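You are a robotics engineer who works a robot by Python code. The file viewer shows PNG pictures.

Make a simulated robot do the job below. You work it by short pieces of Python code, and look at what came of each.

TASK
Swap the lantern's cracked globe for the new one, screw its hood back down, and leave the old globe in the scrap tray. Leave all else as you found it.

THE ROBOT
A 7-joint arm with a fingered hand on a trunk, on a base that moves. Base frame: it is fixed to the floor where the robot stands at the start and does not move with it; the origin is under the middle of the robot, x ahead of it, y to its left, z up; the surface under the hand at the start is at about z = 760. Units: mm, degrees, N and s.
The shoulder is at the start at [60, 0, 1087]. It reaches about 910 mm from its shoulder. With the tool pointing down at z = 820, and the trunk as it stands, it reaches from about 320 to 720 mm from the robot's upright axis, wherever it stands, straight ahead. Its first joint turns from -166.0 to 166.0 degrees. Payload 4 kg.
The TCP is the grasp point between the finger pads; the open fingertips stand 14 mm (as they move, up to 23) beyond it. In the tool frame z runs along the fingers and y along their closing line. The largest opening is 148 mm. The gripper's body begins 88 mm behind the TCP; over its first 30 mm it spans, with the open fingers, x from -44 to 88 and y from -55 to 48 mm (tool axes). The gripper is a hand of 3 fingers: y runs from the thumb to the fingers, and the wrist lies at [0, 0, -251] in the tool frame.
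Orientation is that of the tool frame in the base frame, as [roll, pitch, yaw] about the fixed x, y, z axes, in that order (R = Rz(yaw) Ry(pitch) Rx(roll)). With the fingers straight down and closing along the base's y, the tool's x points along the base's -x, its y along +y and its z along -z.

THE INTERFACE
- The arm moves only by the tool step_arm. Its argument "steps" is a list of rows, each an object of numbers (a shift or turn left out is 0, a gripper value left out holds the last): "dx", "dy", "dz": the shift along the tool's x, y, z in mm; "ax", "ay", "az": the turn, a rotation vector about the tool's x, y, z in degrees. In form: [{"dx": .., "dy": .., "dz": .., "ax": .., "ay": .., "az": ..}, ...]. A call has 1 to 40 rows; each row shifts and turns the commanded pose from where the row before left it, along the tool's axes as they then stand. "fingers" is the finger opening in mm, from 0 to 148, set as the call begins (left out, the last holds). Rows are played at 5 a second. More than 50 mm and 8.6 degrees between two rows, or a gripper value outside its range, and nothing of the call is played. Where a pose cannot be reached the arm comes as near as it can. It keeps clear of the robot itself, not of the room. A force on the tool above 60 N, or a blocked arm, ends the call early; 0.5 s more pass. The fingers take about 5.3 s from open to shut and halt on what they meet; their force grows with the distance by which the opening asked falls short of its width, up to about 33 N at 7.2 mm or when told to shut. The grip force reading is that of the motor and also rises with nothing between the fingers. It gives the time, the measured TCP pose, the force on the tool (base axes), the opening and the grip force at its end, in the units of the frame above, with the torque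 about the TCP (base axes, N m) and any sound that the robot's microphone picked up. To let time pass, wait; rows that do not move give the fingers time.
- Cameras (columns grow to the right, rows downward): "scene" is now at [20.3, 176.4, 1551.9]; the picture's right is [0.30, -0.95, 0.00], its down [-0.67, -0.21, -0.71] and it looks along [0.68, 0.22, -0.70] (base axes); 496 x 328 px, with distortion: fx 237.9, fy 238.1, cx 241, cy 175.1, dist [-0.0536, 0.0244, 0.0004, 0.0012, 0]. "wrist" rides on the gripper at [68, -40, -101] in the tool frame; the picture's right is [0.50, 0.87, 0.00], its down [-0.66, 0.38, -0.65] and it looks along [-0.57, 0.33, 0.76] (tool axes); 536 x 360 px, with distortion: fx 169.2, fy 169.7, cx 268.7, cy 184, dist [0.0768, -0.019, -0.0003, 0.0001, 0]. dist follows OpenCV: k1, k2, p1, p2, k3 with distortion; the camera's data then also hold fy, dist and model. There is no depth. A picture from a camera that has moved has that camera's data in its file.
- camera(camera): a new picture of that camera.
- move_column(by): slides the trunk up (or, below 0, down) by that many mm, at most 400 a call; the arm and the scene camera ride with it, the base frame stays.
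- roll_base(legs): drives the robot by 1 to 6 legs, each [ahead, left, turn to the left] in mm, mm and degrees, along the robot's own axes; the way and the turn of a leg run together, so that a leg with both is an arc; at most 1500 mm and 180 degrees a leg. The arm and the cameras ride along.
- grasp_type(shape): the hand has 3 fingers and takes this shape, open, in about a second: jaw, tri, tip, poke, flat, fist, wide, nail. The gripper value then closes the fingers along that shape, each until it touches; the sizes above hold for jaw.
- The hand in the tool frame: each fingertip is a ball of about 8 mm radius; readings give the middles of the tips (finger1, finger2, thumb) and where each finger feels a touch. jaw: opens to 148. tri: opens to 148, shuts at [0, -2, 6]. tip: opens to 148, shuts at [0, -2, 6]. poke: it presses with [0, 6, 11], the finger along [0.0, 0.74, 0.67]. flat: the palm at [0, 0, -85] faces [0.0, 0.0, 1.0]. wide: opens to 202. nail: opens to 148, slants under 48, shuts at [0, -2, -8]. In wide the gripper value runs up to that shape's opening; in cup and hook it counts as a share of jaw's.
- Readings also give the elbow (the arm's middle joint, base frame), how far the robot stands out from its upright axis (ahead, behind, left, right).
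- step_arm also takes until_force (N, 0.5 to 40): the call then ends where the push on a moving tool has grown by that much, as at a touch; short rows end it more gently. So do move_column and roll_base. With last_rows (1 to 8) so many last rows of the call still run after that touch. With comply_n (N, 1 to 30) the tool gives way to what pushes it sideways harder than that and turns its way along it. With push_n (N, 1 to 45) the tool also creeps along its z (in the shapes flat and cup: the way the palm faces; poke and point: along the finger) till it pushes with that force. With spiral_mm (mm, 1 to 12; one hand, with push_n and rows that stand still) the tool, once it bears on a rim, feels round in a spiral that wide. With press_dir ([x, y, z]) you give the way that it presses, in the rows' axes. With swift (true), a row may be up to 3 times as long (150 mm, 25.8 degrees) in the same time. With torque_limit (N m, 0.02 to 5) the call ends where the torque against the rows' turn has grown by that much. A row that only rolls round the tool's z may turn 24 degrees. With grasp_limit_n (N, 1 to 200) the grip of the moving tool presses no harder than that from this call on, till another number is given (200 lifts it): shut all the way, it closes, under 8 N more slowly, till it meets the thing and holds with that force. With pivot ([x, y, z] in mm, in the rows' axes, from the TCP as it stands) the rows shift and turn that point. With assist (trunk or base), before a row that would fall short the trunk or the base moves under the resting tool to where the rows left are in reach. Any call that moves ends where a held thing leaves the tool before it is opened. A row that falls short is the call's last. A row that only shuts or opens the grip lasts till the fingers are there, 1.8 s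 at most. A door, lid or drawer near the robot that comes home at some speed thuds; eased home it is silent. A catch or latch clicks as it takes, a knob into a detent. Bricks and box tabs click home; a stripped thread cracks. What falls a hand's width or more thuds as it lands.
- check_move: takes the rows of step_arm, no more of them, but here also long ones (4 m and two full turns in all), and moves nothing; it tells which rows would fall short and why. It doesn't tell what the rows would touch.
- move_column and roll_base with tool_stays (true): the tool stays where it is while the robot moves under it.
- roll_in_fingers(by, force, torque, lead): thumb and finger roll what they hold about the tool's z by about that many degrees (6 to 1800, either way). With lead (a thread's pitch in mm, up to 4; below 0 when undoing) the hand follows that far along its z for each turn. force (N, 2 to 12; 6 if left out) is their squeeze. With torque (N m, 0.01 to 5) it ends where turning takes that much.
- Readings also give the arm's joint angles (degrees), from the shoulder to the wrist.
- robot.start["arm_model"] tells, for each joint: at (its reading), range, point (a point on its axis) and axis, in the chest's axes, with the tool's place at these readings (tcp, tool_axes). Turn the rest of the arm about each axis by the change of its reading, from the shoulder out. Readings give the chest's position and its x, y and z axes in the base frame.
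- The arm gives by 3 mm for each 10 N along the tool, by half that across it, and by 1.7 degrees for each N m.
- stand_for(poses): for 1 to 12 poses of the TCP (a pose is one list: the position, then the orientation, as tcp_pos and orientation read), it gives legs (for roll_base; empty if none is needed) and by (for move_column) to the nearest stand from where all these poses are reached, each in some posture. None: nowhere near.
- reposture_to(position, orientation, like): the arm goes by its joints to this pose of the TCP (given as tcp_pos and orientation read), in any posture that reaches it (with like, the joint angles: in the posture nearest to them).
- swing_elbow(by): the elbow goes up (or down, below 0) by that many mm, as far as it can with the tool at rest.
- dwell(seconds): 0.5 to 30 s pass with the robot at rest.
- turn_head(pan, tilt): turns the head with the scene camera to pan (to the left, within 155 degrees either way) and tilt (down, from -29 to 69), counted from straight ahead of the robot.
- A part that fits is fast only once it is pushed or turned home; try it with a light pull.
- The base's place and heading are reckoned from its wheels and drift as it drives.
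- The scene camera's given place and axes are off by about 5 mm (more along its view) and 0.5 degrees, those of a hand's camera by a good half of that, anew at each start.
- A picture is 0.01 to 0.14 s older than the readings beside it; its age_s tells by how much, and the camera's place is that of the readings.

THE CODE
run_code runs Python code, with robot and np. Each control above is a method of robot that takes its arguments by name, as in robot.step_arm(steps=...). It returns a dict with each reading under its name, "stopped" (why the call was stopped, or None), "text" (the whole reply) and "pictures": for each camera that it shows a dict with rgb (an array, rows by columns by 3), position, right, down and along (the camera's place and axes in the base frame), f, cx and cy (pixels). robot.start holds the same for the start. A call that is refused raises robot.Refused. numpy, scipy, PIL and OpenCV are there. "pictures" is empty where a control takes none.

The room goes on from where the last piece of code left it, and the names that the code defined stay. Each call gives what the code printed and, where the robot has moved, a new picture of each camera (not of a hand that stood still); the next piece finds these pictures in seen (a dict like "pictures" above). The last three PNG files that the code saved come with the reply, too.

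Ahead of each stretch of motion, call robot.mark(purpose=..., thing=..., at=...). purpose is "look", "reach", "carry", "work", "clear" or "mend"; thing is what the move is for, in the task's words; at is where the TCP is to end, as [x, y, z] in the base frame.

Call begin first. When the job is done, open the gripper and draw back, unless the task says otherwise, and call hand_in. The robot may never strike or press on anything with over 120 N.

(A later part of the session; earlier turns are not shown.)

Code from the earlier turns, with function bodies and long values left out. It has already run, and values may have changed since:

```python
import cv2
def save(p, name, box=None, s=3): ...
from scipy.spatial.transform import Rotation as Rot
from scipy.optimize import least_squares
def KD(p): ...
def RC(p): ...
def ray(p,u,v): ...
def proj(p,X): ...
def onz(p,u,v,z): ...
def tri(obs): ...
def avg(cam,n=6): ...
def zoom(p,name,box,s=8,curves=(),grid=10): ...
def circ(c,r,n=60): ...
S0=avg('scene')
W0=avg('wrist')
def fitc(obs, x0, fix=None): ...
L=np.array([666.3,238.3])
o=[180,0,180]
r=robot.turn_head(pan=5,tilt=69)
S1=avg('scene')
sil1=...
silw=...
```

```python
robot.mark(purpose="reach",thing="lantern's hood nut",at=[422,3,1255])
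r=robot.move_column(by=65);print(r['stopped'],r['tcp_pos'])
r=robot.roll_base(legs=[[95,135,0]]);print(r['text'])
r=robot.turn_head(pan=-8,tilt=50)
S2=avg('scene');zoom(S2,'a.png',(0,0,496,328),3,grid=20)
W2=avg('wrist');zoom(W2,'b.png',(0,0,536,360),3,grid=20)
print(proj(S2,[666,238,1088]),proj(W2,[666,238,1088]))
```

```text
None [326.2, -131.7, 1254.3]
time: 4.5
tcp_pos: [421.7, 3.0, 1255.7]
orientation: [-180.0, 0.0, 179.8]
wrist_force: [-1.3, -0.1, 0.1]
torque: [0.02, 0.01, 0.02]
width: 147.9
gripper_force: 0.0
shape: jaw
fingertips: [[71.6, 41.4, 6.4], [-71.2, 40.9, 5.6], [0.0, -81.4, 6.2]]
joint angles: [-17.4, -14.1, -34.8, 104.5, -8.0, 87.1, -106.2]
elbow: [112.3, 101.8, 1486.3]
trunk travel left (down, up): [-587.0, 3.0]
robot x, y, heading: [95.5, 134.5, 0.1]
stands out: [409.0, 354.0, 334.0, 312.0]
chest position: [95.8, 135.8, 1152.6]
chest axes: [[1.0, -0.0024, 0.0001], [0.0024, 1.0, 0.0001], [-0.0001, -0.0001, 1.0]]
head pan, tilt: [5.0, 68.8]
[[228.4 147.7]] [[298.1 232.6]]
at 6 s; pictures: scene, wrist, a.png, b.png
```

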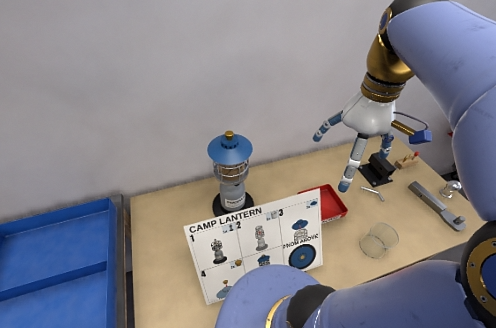

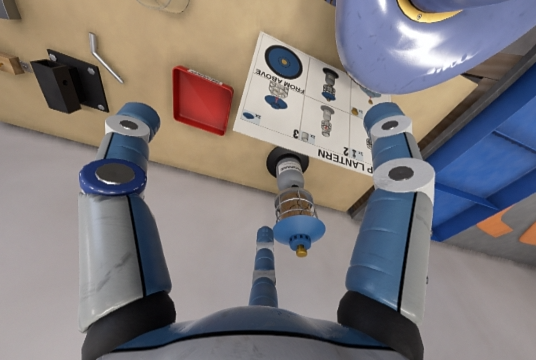

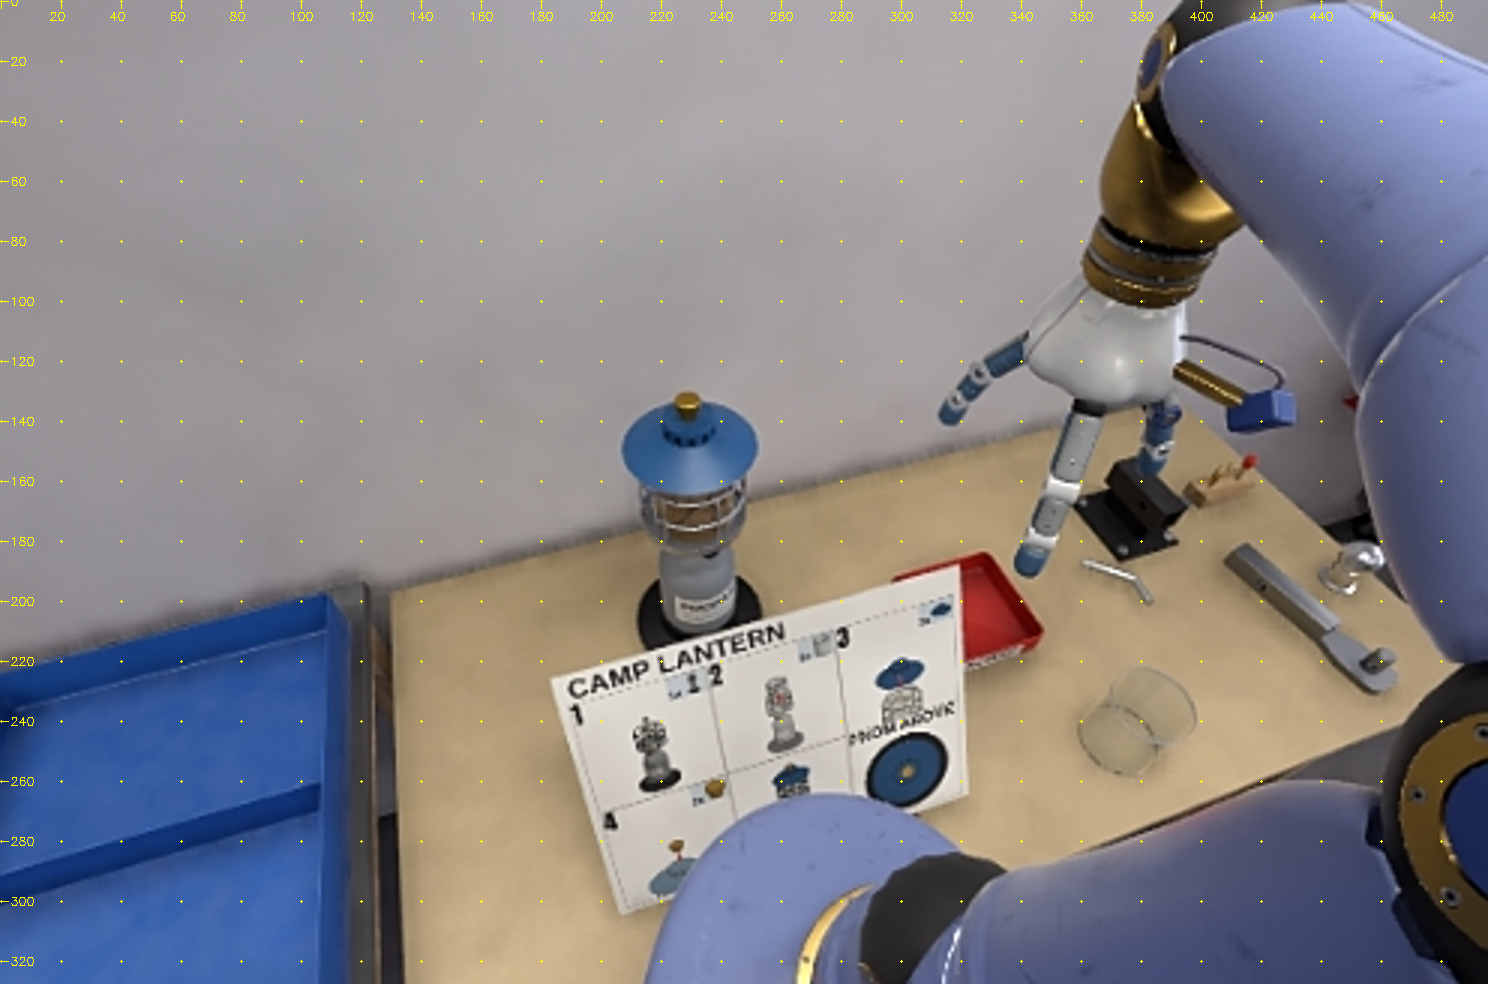

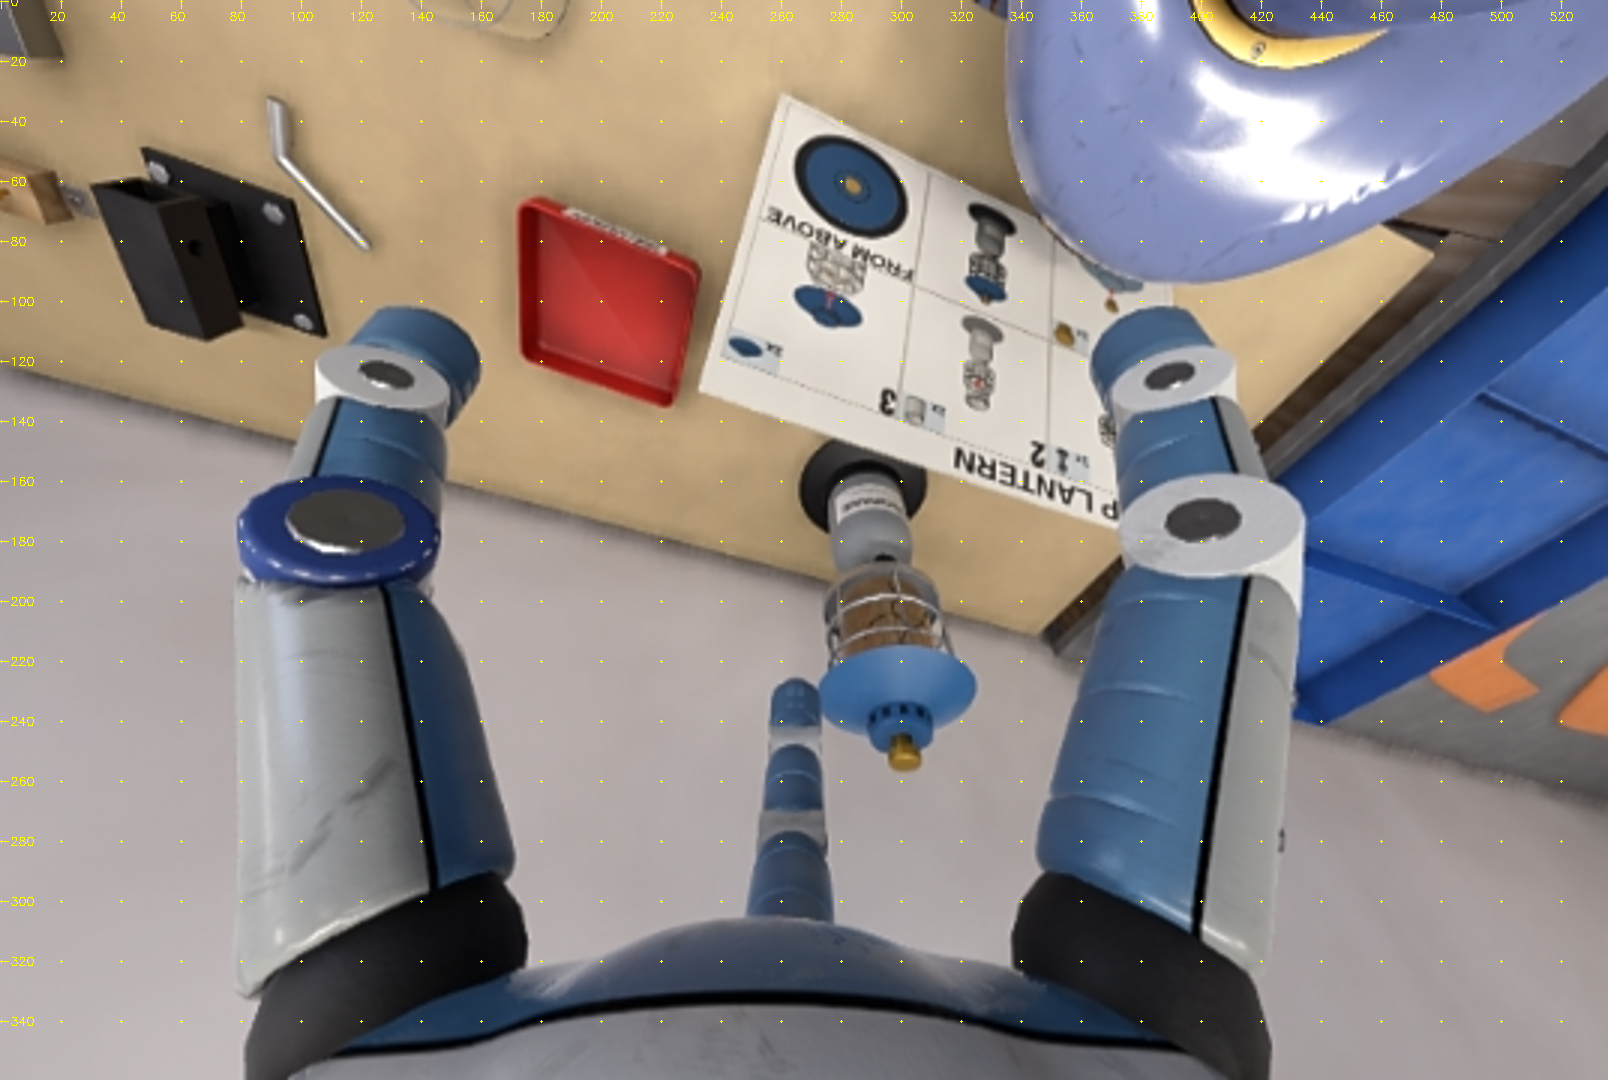

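```python
from scipy.interpolate import PchipInterpolator
ST=r
def Rof(o): return Rot.from_euler('xyz',o,degrees=True)
def pose(): return np.array(ST['tcp_pos'],float),Rof(ST['orientation'])
def down(yaw=180): return Rof([180,0,yaw])
def path(pts,rad=40):
    pts=[np.array(p,float) for p in pts]; out=[pts[0]]
    for i in range(1,len(pts)-1):
        a,b,c=pts[i-1:i+2]; rr=rad[i-1] if hasattr(rad,'__len__') else rad
        la,lc=np.linalg.norm(a-b),np.linalg.norm(c-b)
        d=min(rr,la*(0.9 if i==1 else .5),lc*(0.9 if i==len(pts)-2 else .5))
        p,q=b+(a-b)/la*d,b+(c-b)/lc*d
        for t in np.linspace(0,1,12): out.append((1-t)**2*p+2*t*(1-t)*b+t*t*q)
    out.append(pts[-1]); return np.array(out)
def rows(wps,R1=None,vmax=35,v0=8,v1=6,acc=7,rad=40,start=None,slow0=0,slow1=0,turn=(0,1)):
    p0,R0=start or pose(); R1=R0 if R1 is None else R1
    P=path([p0]+list(wps),rad); s=np.r_[0,np.cumsum(np.linalg.norm(np.diff(P,axis=0),axis=1))]; T=s[-1]
    rv=(R0.inv()*R1).as_rotvec(); ang=np.degrees(np.linalg.norm(rv))
    if ang>1: vmax=min(vmax,7.5/ang*T*(turn[1]-turn[0]))
    ss=[0]
    while ss[-1]<T:
        x=ss[-1]; v=min(vmax,np.sqrt(v0**2+2*acc*max(0,x-slow0)))
        v=min(v,np.sqrt(v1**2+2*acc*max(0,T-slow1-x-v*.7))); ss.append(x+v)
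    ss=np.array(ss)*T/ss[-1]; out=[];pp,Rp=p0,R0
    for x in ss[1:]:
        p=np.array([np.interp(x,s,P[:,k]) for k in range(3)])
        R=R0*Rot.from_rotvec(rv*np.clip((x/T-turn[0])/(turn[1]-turn[0]),0,1))
        d=Rp.inv().apply(p-pp);a=(Rp.inv()*R).as_rotvec(degrees=True)
        out.append(dict(zip(['dx','dy','dz','ax','ay','az'],map(float,[*d,*a]))));pp,Rp=p,R
    return out
def do(r,full=False):
    global ST
    ST=r
    skip=('shape','trunk','robot x','stands','chest axes','head pan','elbow')
    print(r['text'] if full else ' | '.join(l for l in r['text'].split('\n') if not l.startswith(skip))); return r
RK=('vmax','v0','v1','acc','rad','slow0','slow1','turn')
def go(wps,R1=None,**kw):
    rw=rows(wps,R1,**{k:v for k,v in kw.items() if k in RK}); kw={k:v for k,v in kw.items() if k not in RK}
    while rw:
        r=robot.step_arm(steps=rw[:40],**kw); rw=rw[40:]
        if r['stopped']: break
    return do(r)
print('card TL',tri([(S0,214,191.5),(S1,167.7,81.5),(S2,183,226)]))
print('grey corner',tri([(S0,184.5,160.5),(S2,122.5,194),(W2,352,218)]), 'blue tray', tri([(S0,173,157.5),(S2,110,197.5)]))
print('table BL',tri([(S0,189,168),(S2,129.5,196.5),(W2,346.5,211)]))
for q in [(172,67),(233,88),(224,136),(172.5,119)]: print(onz(W2,*q,783))
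def big(ps,yaws=None):
    p,R=pose();out=[]
    for i,q in enumerate(ps):
        R1=down(yaws[i] if yaws else 180);d=R.inv().apply(np.array(q)-p);a=(R.inv()*R1).as_rotvec(degrees=True)
        out.append(dict(zip(['dx','dy','dz','ax','ay','az'],map(float,[*d,*a]))));p,R=np.array(q),R1
    return out
print(robot.check_move(steps=big([[666,238,1200],[666,238,1075],[666,238,1255],[560,-130,1200],[610,-130,860],[550,-200,950],[403,-265,850]]))['text'])
print(robot.check_move(steps=big([[666,238,1200],[450,510,1150],[450,510,780],[450,510,900],[600,520,780]]))['text'])
cs=[circ([*L,1088.2],71.7),circ([*L,1152],13),circ([*L,1128],27),circ([*L,1111],27),circ([*L,765],84)]
zoom(S2,'a.png',(195,120,270,225),9,cs)
zoom(W2,'b.png',(260,140,335,265),8,cs)
```

```text
card TL (array([ 440.2,  391. , 1027. ]), [1.6, 1.5, 2.7])
grey corner (array([758.4, 692.9, 799.4]), [5.0, 2.7, 2.3]) blue tray (array([660.6, 678.8, 907. ]), [0.4, 0.4])
table BL (array([764.4, 678.8, 756.6]), [2.7, 5.7, 3.7])
[ 549.3 -226.7  783. ]
[510.5 -66.6 783. ]
[666.2 -39.3 783. ]
[ 695.9 -203.4  783. ]
every row is in reach
fingertips at the last pose, as now bent (base frame): [[333.0, -223.0, 844.0], [475.0, -223.0, 844.0], [404.0, -346.0, 844.0]]
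every row is in reach
fingertips at the last pose, as now bent (base frame): [[529.0, 563.0, 774.0], [671.0, 563.0, 774.0], [600.0, 440.0, 774.0]]
at 6 s; pictures: scene, wrist, a.png, b.png
```

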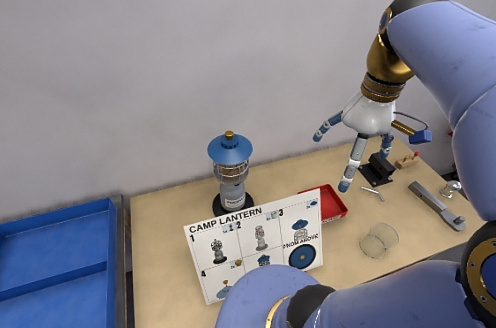

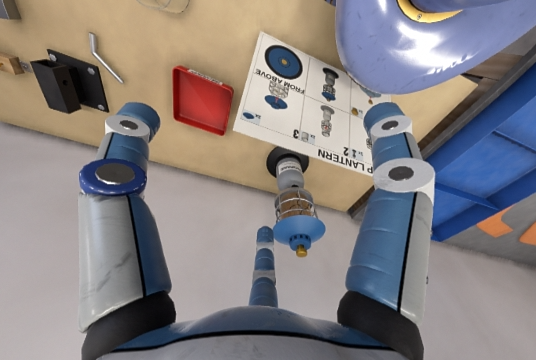

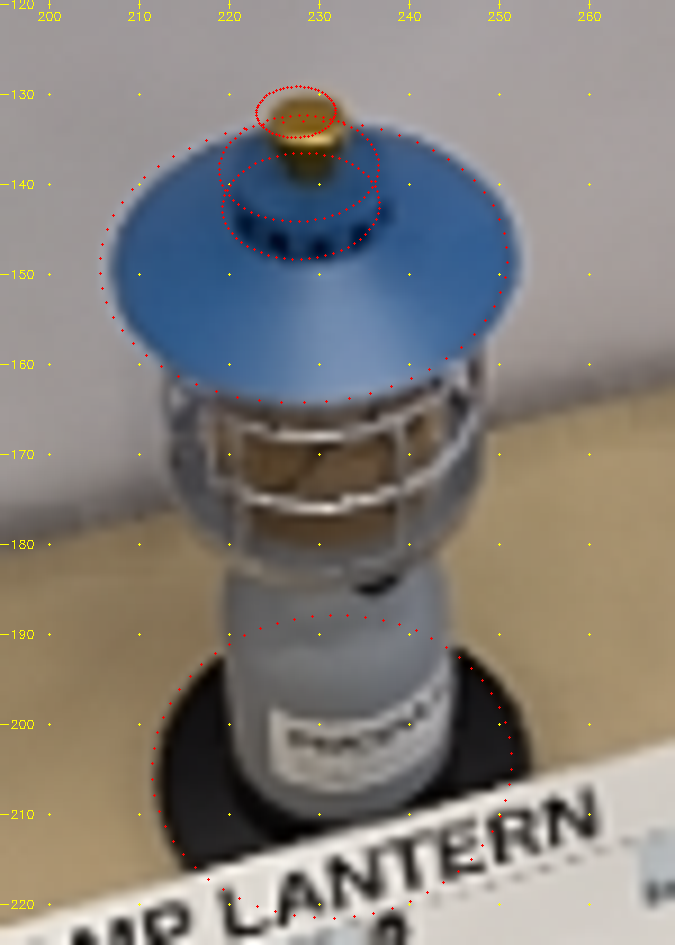

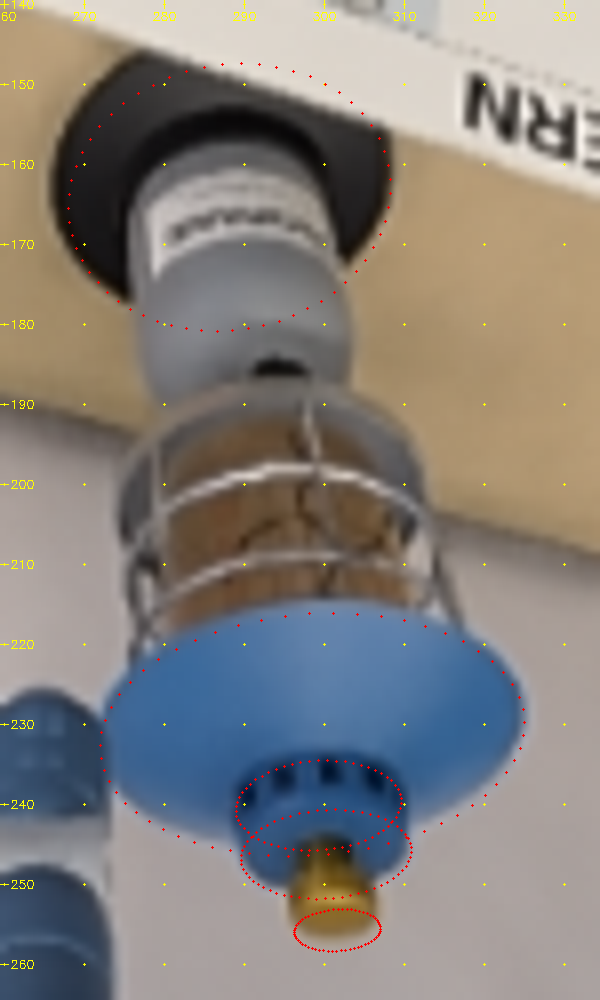

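```python
robot.mark(purpose="reach",thing="hood nut",at=[663,234,1190])
do(robot.grasp_type(shape='tip'))
go([[663,234,1245],[663,234,1190]],down(180),fingers=56,vmax=30)
S3=avg('scene');W3=avg('wrist')
zoom(W3,'a.png',(180,60,360,260),5)
zoom(S3,'b.png',(190,85,280,195),9)
```

```text
time: 6.6 | tcp_pos: [421.6, 2.9, 1255.7] | orientation: [-180.0, 0.0, 179.8] | wrist_force: [0.1, -0.9, 0.4] | torque: [0.01, 0.0, -0.02] | width: 147.9 | gripper_force: 0.1 | fingertips: [[71.6, 41.4, 6.4], [-71.2, 40.9, 5.6], [0.0, -81.4, 6.2]] | joint angles: [-17.4, -14.1, -34.8, 104.5, -8.0, 87.2, -106.2] | chest position: [95.8, 135.7, 1152.6]
time: 10.7 | tcp_pos: [663.7, 234.7, 1189.7] | orientation: [-180.0, 0.0, 179.8] | wrist_force: [0.8, 0.8, -0.9] | torque: [-0.03, -0.01, 0.01] | width: 54.8 | gripper_force: 0.0 | fingertips: [[30.8, 17.8, 5.5], [-31.4, 18.1, 5.8], [-0.2, -36.6, 5.7]] | joint angles: [-24.2, 29.4, -21.5, 66.7, 10.4, 85.7, -85.5] | joints allow a turn about the tool's z of: [280.0, -90.0] | chest position: [95.8, 135.8, 1152.6]
at 11 s; pictures: scene, wrist, a.png, b.png
```

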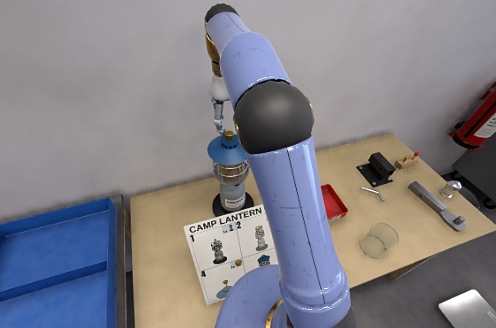

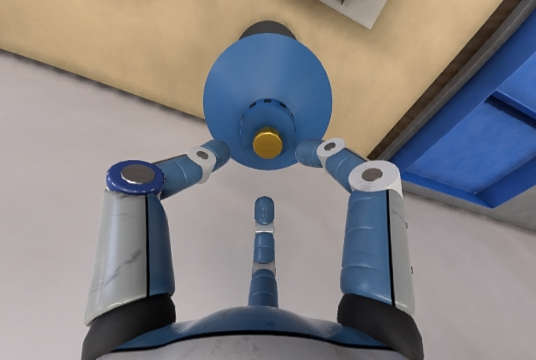

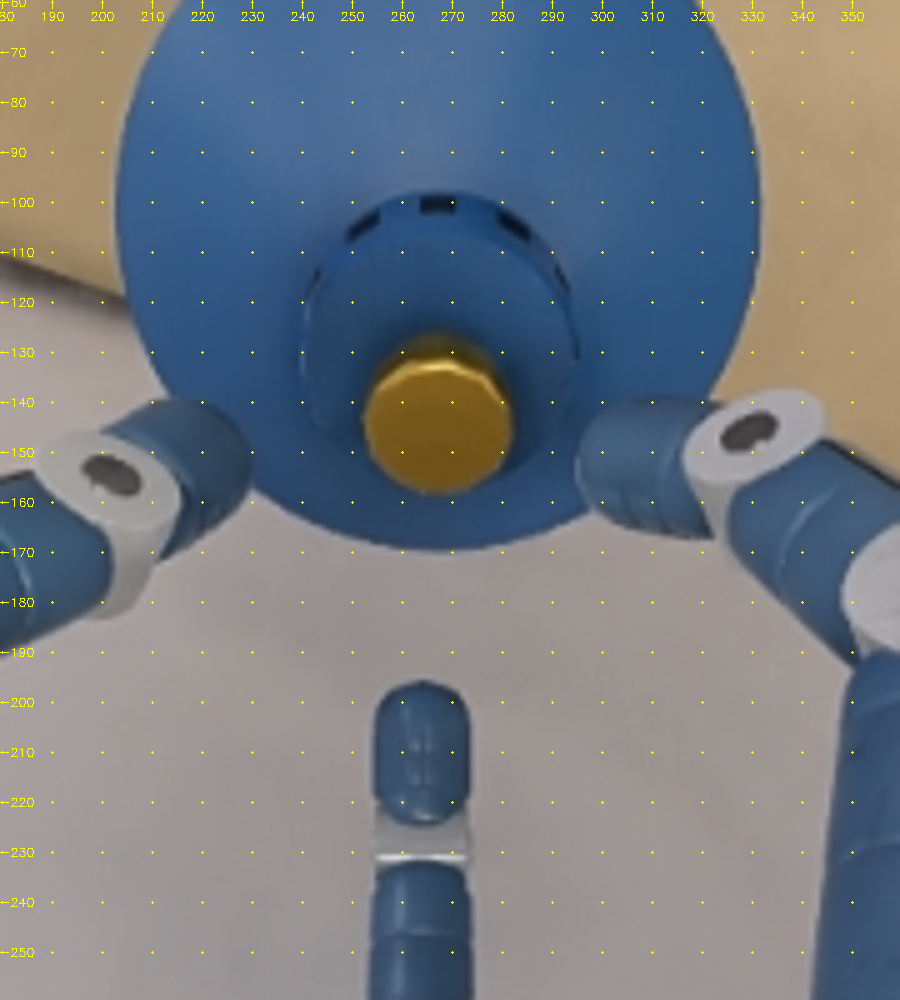

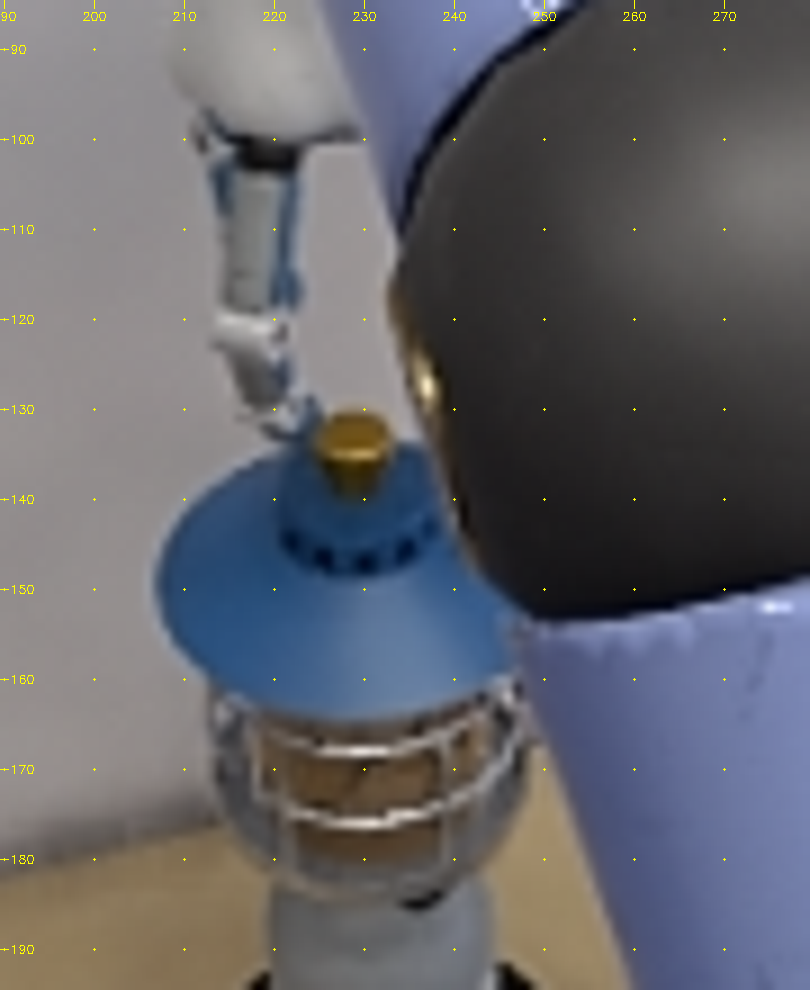

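```python
def ball(p,c,r,n=40):
    d=np.array(c)-p['position'];D=np.linalg.norm(d);d/=D;a=np.cross(d,[0,0,1.]);a/=np.linalg.norm(a);b=np.cross(d,a)
    t=np.linspace(0,2*np.pi,n,endpoint=False);rr=r/np.sqrt(1-(r/D)**2)
    return c+rr*(np.outer(np.cos(t),a)+np.outer(np.sin(t),b))
def tips(st): return np.array(st['tcp_pos'])+Rof(st['orientation']).apply(np.array(st['fingertips']))
ST3=ST
p,R=pose();print(R.inv().apply(W3['position']-p), (R.inv().as_matrix()@RC(W3).T).T.round(4).tolist())
zoom(W3,'a.png',(190,120,335,235),9,[ball(W3,c,8) for c in tips(ST3)])
zoom(W0,'b.png',(100,90,425,255),5,[ball(W0,c,8) for c in tips(robot.start)])
```

```text
[  68.1  -40.1 -101.3] [[0.5006, 0.8656, -0.0026], [-0.656, 0.3775, -0.6536], [-0.5649, 0.329, 0.7569]]
at 11 s; pictures: a.png, b.png
```

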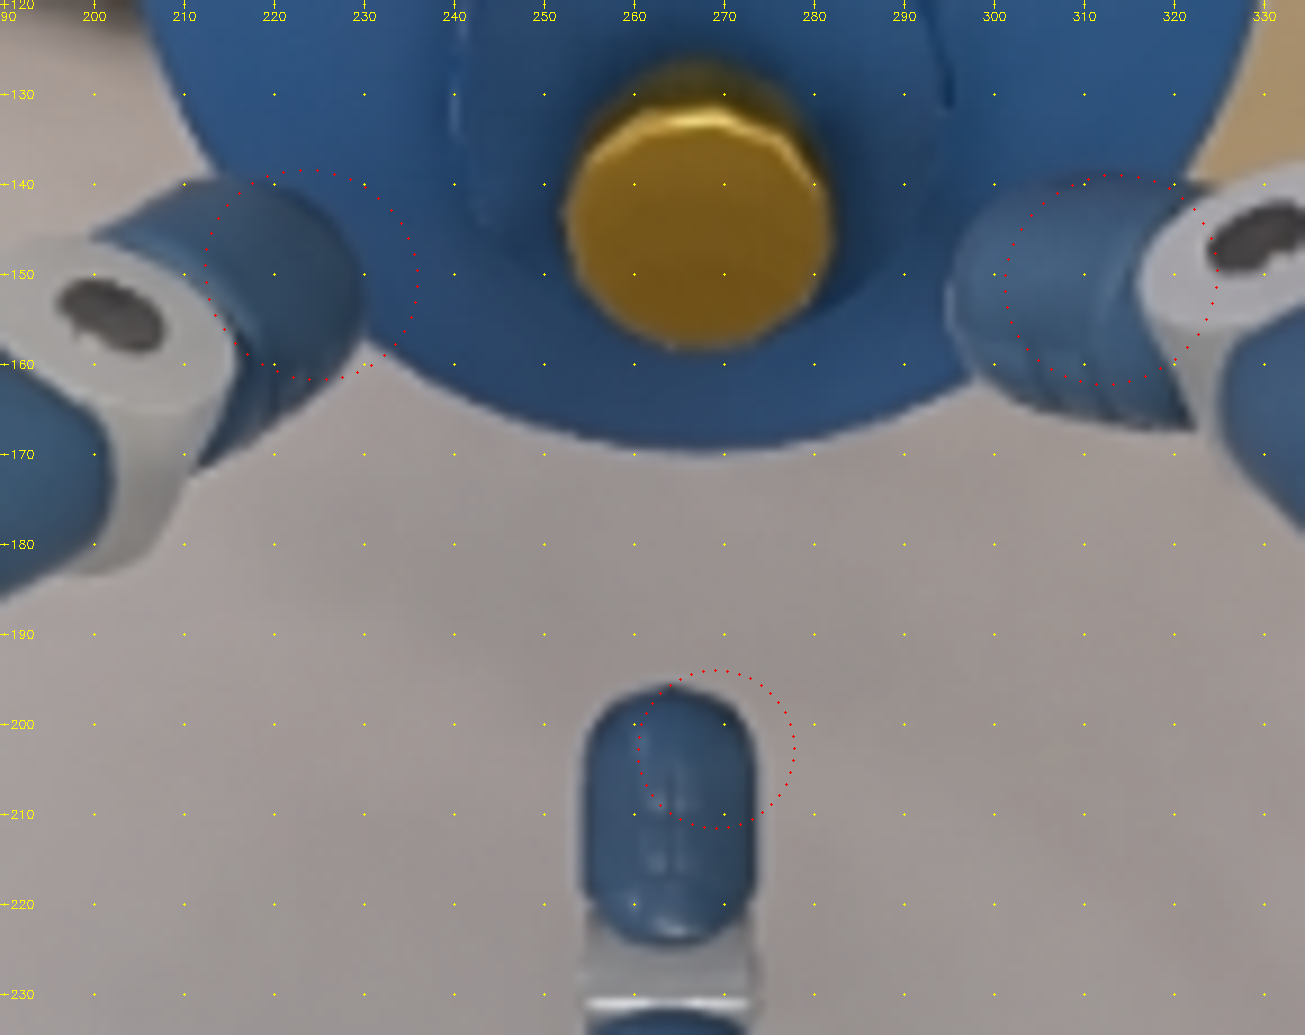

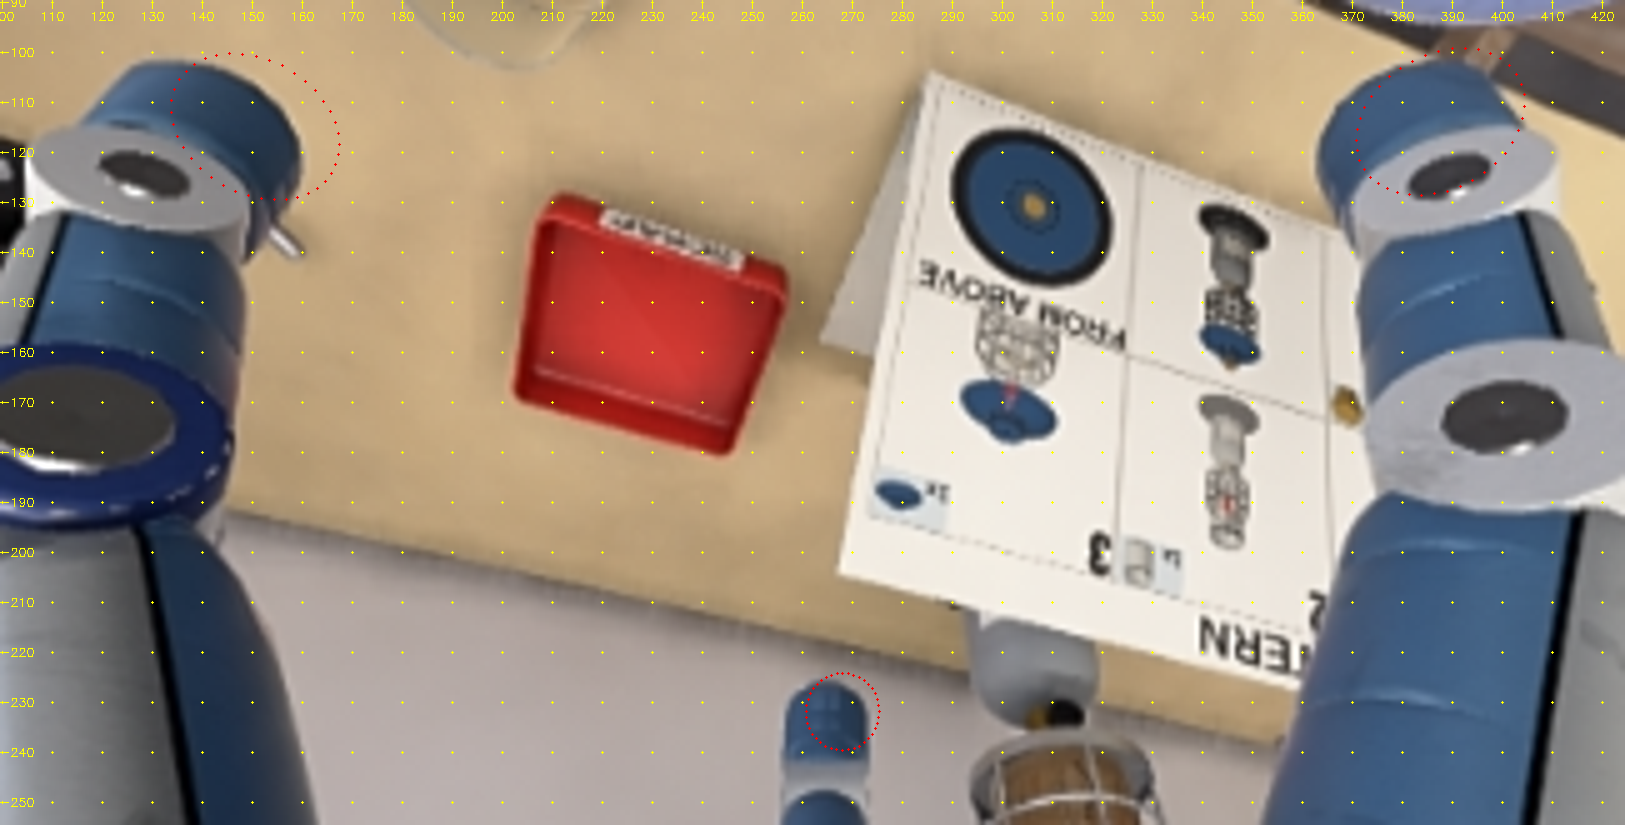

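```python
def adj(p,x):
    q=dict(p);C=RC(p);q['position']=p['position']+C.T@x[:3]
    C2=(C.T@Rot.from_rotvec(x[3:6],degrees=True).as_matrix()).T;q['right'],q['down'],q['along']=C2;return q
E=[(W3,tips(ST3),[[(294.6,152.5),(298,144),(305,139.8),(299,161.5)],[(264,195.7),(257,198.5),(271,198.7),(254.5,205),(273.5,205)],[(229.7,152),(226.5,143.5),(218,139.3),(227,160.5)]]),
   (W0,tips(robot.start),[[(387,101.7),(372,107),(363,121)],[(264.7,225.2),(256.6,233),(273,233)],[(136,101.7),(150,106.5),(159.4,121)]])]
def res(x):
    r=[]
    for p,T,ed in E:
        q=adj(p,x)
        for c,pts in zip(T,ed):
            for uv in pts:
                o,d=ray(q,*uv);r.append((np.linalg.norm(np.cross(c-o,d))-x[6])/.3)
    return np.r_[r,x[:3]/3,x[3:6]/.3,(x[6]-8.3)/.5]
s=least_squares(res,[0,0,0,0,0,0,8.3]);CW=s.x[:6];print(s.x.round(2).tolist(),np.std(s.fun))
w3,w2,w0=adj(W3,CW),adj(W2,CW),adj(W0,CW)
def edgepts(p,mask,c,r,tol=4):
    cs,_=cv2.findContours(mask.astype(np.uint8),cv2.RETR_LIST,cv2.CHAIN_APPROX_NONE)
    pts=np.vstack([k[:,0] for k in cs]).astype(float);pts=(pts+.5)/4-.5
    C=proj(p,circ(c,r,720));return [q for q in pts[::12] if np.min(np.linalg.norm(C-q,axis=1))<tol]
def up(p): return cv2.resize(p['rgb'],None,fx=4,fy=4,interpolation=cv2.INTER_CUBIC).astype(int)
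def fitc(obs,x0,fix=None):
    fix=fix or {}; free=[i for i in range(4) if i not in fix]
    rs=[(ray(p,*q),p['f']) for p,pts in obs for q in pts]
    O=np.array([a[0][0] for a in rs]);D=np.array([a[0][1] for a in rs]);F=np.array([a[1] for a in rs])
    def full(y):
        x=np.zeros(4);x[free]=y
        for k in fix:x[k]=fix[k]
        return x
    def res(y):
        x=full(y);t=(x[2]-O[:,2])/D[:,2];Q=O+D*t[:,None];v=Q[:,:2]-x[:2];n=np.linalg.norm(v,axis=1)
        u=np.c_[v/n[:,None],0*n];tg=np.cross([0,0,1],u);nn=np.cross(tg,D);nn/=np.linalg.norm(nn,axis=1)[:,None]
        return (n-x[3])*np.abs((nn*u).sum(1))*F/t
    s=least_squares(res,np.array(x0,float)[free],loss='soft_l1',f_scale=.5);return full(s.x),round(float(np.sqrt(np.mean(s.fun**2))),2)
I=up(W3);h3=[q for q in edgepts(w3,I[...,2]-I[...,0]>8,[663,240,1088],72,7) if (q[1]<135 and not 238<q[0]<298) or (q[1]>158 and 233<q[0]<294)]
h2=[(272.4,230),(277,221.5),(287,216),(300,214.3),(312,216.3),(321,221.3),(325,229),(321,236.5),(276,238)]
hs=[(206.8,150),(210,141),(218,135.3),(241,135),(249,140.5),(252.4,149),(248,158),(239,163),(229,164.5),(218,162.5),(210,157)]
print(len(h3),fitc([(w3,h3)],[663,238,1088,72],{3:72}),fitc([(w3,h3),(w2,h2)],[663,238,1088,72]),fitc([(w3,h3),(w2,h2),(S2,hs)],[663,238,1088,72]))
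n3=[(252.3,144),(256,153.7),(267,158.3),(278,154),(282,144.5),(278,136.5),(267,132.8),(256.5,136.5)]
for z in (1146,1148,1150): print(fitc([(w3,n3)],[663,238,1148,13],{2:z}))
print(tri([(w3,267.2,146),(w2,301.3,253.8)]),tri([(w3,267.2,146),(S3,228.7,132.7)]))
```

```text
[4.64, -2.17, 1.15, -0.2, -0.12, 0.09, 8.46] 1.3943985242252306
64 (array([ 657.7,  234.2, 1090. ,   72. ]), 0.18) (array([ 657.7,  234.2, 1089.9,   72. ]), 0.31) (array([ 657. ,  233.8, 1092.1,   71.2]), 0.4)
(array([ 660.3,  235.8, 1146. ,   13.5]), 0.3)
(array([ 659.3,  235.3, 1148. ,   13.3]), 0.3)
(array([ 658.4,  234.7, 1150. ,   13.1]), 0.3)
(array([ 657.5,  234.6, 1151. ]), [0.3, 0.3]) (array([ 655.9,  234.2, 1156.6]), [1.3, 1.3])
at 11 s; pictures: none, as the robot has not moved
```

```python
L=np.array([658.0,234.5])
robot.mark(purpose="reach",thing="hood nut",at=[*L,1151])
go([[*L,1178],[*L,1151]],down(180),fingers=36,vmax=12,v1=4,rad=8)
def W(n=5): return adj(avg('wrist',n),CW)
w4=W();S4=avg('scene')
zoom(w4,'a.png',(190,100,340,230),7,[circ([*L,1151],13)]+[ball(w4,c,8.4) for c in tips(ST)])
zoom(S4,'b.png',(200,105,260,175),12)
```

```text
time: 12.1 | tcp_pos: [656.2, 234.9, 1151.3] | orientation: [179.9, 0.0, -179.7] | wrist_force: [0.1, 0.3, -1.1] | torque: [-0.01, 0.03, -0.03] | width: 35.6 | gripper_force: 0.0 | fingertips: [[21.5, 12.4, 6.0], [-19.3, 11.8, 5.3], [0.0, -25.3, 4.6]] | joint angles: [-26.5, 28.9, -23.3, 74.7, 11.2, 78.6, -86.8] | joints allow a turn about the tool's z of: [290.0, -90.0] | chest position: [95.9, 135.7, 1152.6]
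at 12 s; pictures: scene, wrist, a.png, b.png
```

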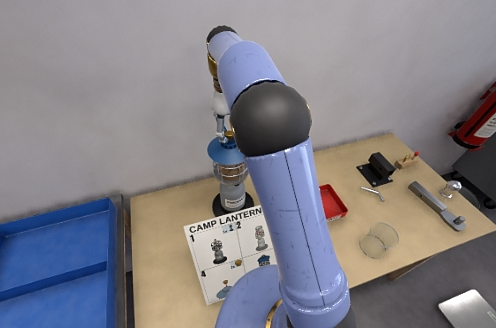

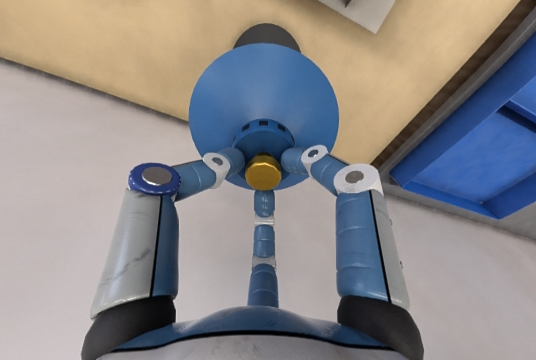

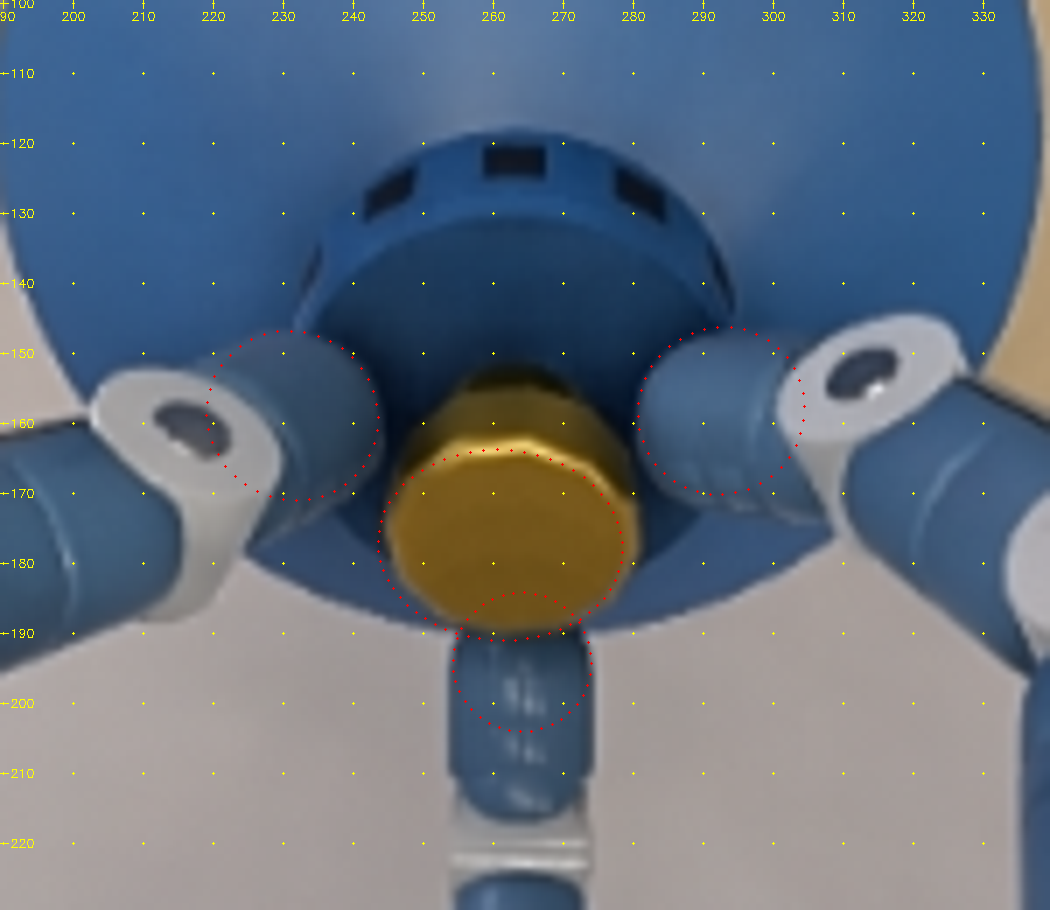

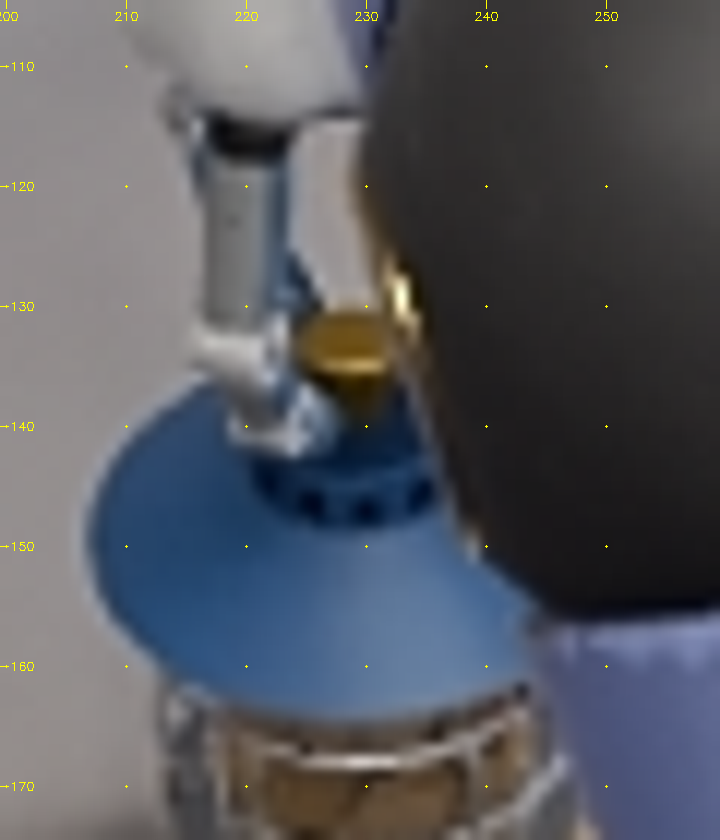

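```python
ST4=ST
n4=[(244.7,175),(249,184),(256,189),(265,190),(274,186.7),(280.5,177),(276,168),(265,163),(255,163.7),(248,168)]
print(fitc([(w3,n3),(w4,n4)],[658,234,1151,13]),fitc([(w4,n4)],[658,234,1151,13],{2:1151}))
print('cap top',fitc([(w4,[(240,139),(250,132.5),(263,130),(276,132.5),(286,139),(239,173),(288,173)])],[658,234,1128,27]),fitc([(w4,[(240,139),(250,132.5),(263,130),(276,132.5),(286,139),(239,173),(288,173)])],[658,234,1128,27],{0:657,1:235}))
print('cap bottom',fitc([(w4,[(235,133),(247,122),(263,118),(279,122),(290,133)])],[658,234,1111,27],{0:657,1:235,3:27}))
print('head bottom',fitc([(w4,[(254,156.5),(264,155),(272,157.5)])],[658,234,1140,13],{0:657,1:235,3:13.3}))
robot.mark(purpose="work",thing="hood nut",at=[*L,1154])
do(robot.roll_in_fingers(by=-360,lead=-1.5,force=8),True)
w5=W();S5=avg('scene')
zoom(w5,'a.png',(190,100,340,230),7,[circ([657,235,1151],13.3)])
zoom(S5,'b.png',(200,105,260,225),8)
```

```text
(array([ 659.8,  236.2, 1146.6,   13.5]), 0.49) (array([ 656.5,  235. , 1151. ,   13. ]), 0.28)
cap top (array([ 661.9,  237.8, 1118.5,   27.9]), 0.13) (array([ 657. ,  235. , 1127.1,   26.1]), 0.24)
cap bottom (array([ 657. ,  235. , 1104.7,   27. ]), 0.81)
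head bottom (array([ 657. ,  235. , 1140.8,   13.3]), 0.08)
time: 40.7
tcp_pos: [654.2, 232.9, 1147.5]
orientation: [179.9, -0.1, -179.8]
wrist_force: [-0.7, 0.3, 1.1]
mean force: [-0.16, -0.35, -0.12]
torque: [0.01, 0.01, 0.05]
width: 32.6
gripper_force: 0.0
shape: tip
fingertips: [[19.6, 11.8, 4.6], [-20.0, 12.4, 4.9], [0.2, -23.6, 5.0]]
touch: [-, [-19.0, 10.2, 14.9], -]
joint angles: [-14.3, 26.9, -4.6, 76.2, 2.2, 77.1, -80.7]
elbow: [334.1, 179.1, 1435.6]
trunk travel left (down, up): [-587.0, 3.0]
robot x, y, heading: [95.3, 134.2, 0.1]
stands out: [618.0, 354.0, 326.0, 312.0]
chest position: [95.8, 135.7, 1152.6]
chest axes: [[1.0, -0.0024, 0.0], [0.0024, 1.0, -0.0001], [0.0, 0.0001, 1.0]]
head pan, tilt: [-8.0, 50.0]
fingers rolled: -360.0
strokes: 3
at 41 s; pictures: scene, wrist, a.png, b.png
```

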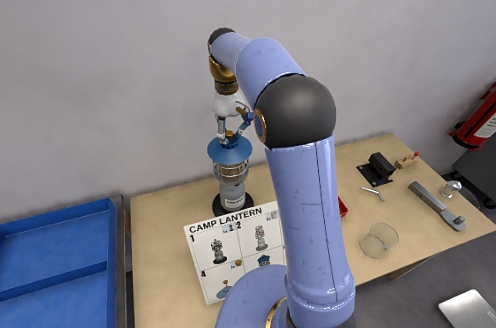

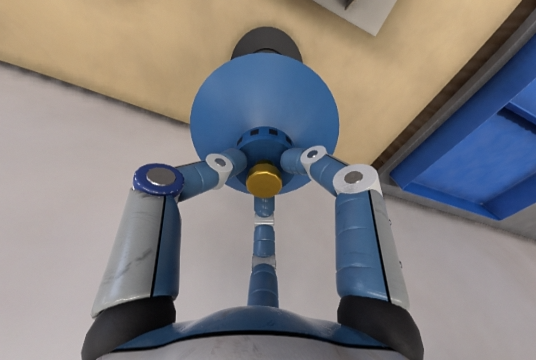

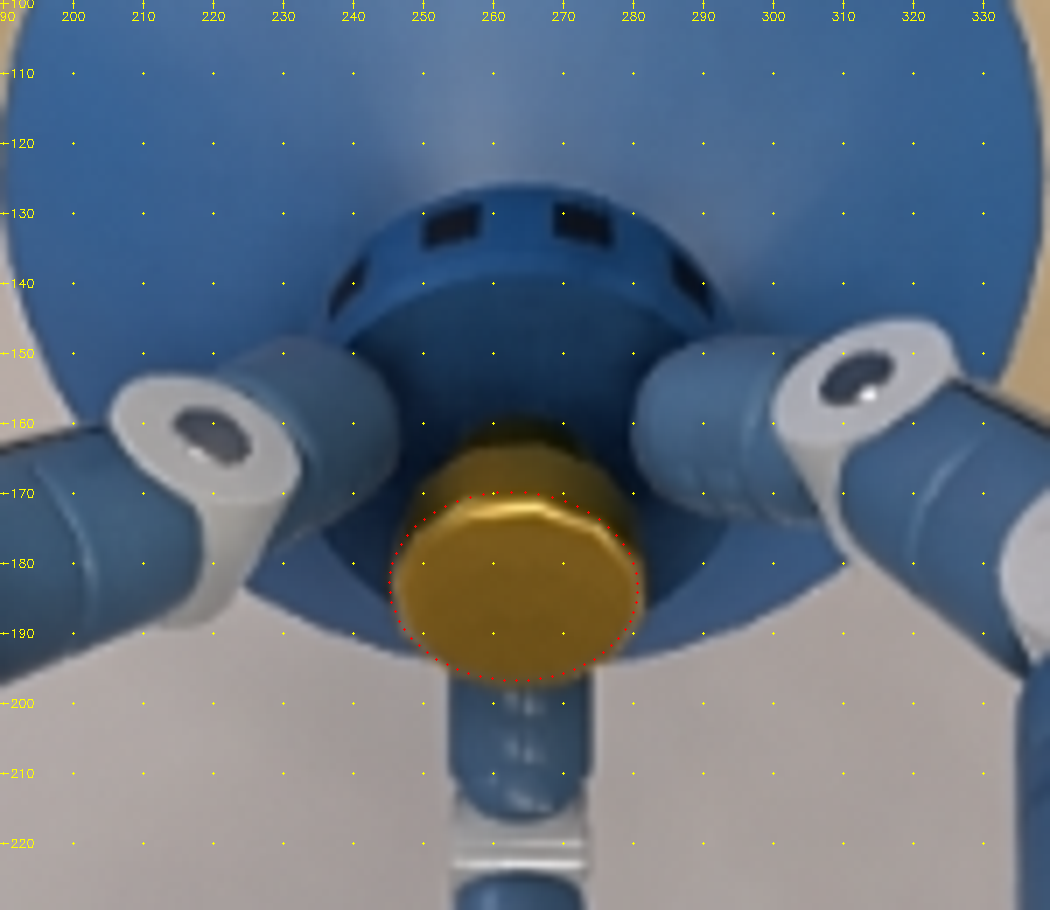

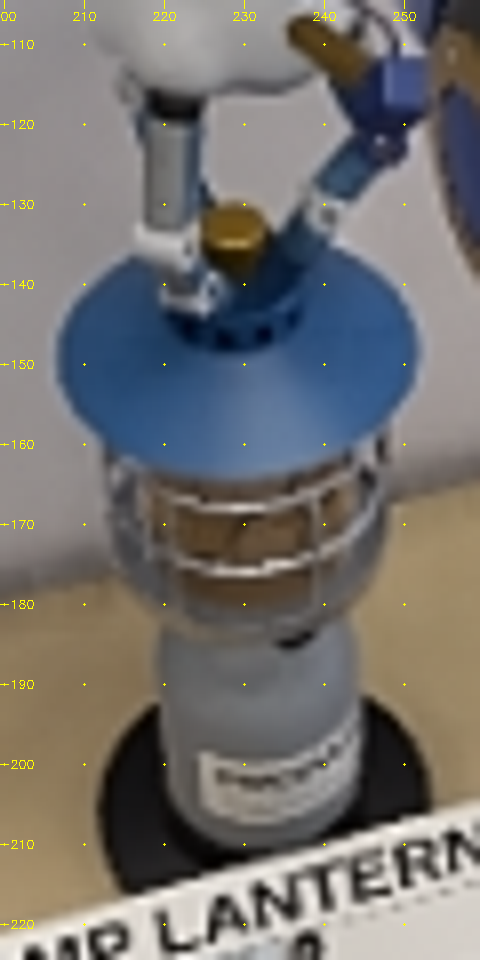

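```python
ST5=ST
n5=[(245.5,184),(250,193),(257,197),(265,197.7),(275,194.5),(281.5,185),(277,176.5),(265,172),(257,172.5),(249,177)]
for z in (1151,1154,1157,1160): print(fitc([(w5,n5)],[658,234,1151,13],{2:z}),fitc([(w4,n4)],[658,234,1151,13],{2:z}),fitc([(w3,n3)],[658,234,1151,13],{2:z}))
I=up(w4);h4=[q for q in edgepts(w4,I[...,2]-I[...,0]>8,[657,235,1090],72,5) if (q[1]<145 and not 230<q[0]<305) or (q[1]>180 and (228<q[0]<250 or 277<q[0]<300))]
print(fitc([(w4,h4)],[663,238,1088,72],{3:72}),fitc([(w4,h4),(w3,h3)],[663,238,1088,72]))
print(fitc([(w4,h4)],[663,238,1088,72],{3:70}),fitc([(w3,h3)],[663,238,1088,72],{3:70}))
# foot and cage give the axis' direction
I=up(w4);f4=[q for q in edgepts(w4,I.sum(2)<330,[657,235,770],84,9) if q[1]<44];print(len(f4),fitc([(w4,f4)],[657,235,770,84],{2:770}))
print(tips(ST5).mean(0))
```

```text
(array([ 658.1,  236.1, 1151. ,   13.3]), 0.27) (array([ 656.5,  235. , 1151. ,   13. ]), 0.28) (array([ 657.9,  234.5, 1151. ,   13. ]), 0.3)
(array([ 655.7,  234.8, 1154. ,   12.8]), 0.27) (array([ 654.4,  233.9, 1154. ,   12.6]), 0.28) (array([ 656.5,  233.7, 1154. ,   12.7]), 0.3)
(array([ 653.4,  233.6, 1157. ,   12.4]), 0.27) (array([ 652.2,  232.8, 1157. ,   12.2]), 0.28) (array([ 655. ,  232.9, 1157. ,   12.4]), 0.3)
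(array([ 651. ,  232.4, 1160. ,   12. ]), 0.27) (array([ 650.1,  231.7, 1160. ,   11.8]), 0.28) (array([ 653.6,  232.1, 1160. ,   12.2]), 0.3)
(array([ 656.7,  234.8, 1089.5,   72. ]), 0.16) (array([ 659.3,  235.7, 1084.1,   74.3]), 0.35)
(array([ 654.7,  233.8, 1094. ,   70. ]), 0.16) (array([ 655.9,  233.2, 1095.5,   70. ]), 0.18)
24 (array([656.5, 232.9, 770. ,  87.4]), 0.06)
[ 654.3  233.1 1142.7]
at 41 s; pictures: none, as the robot has not moved
```

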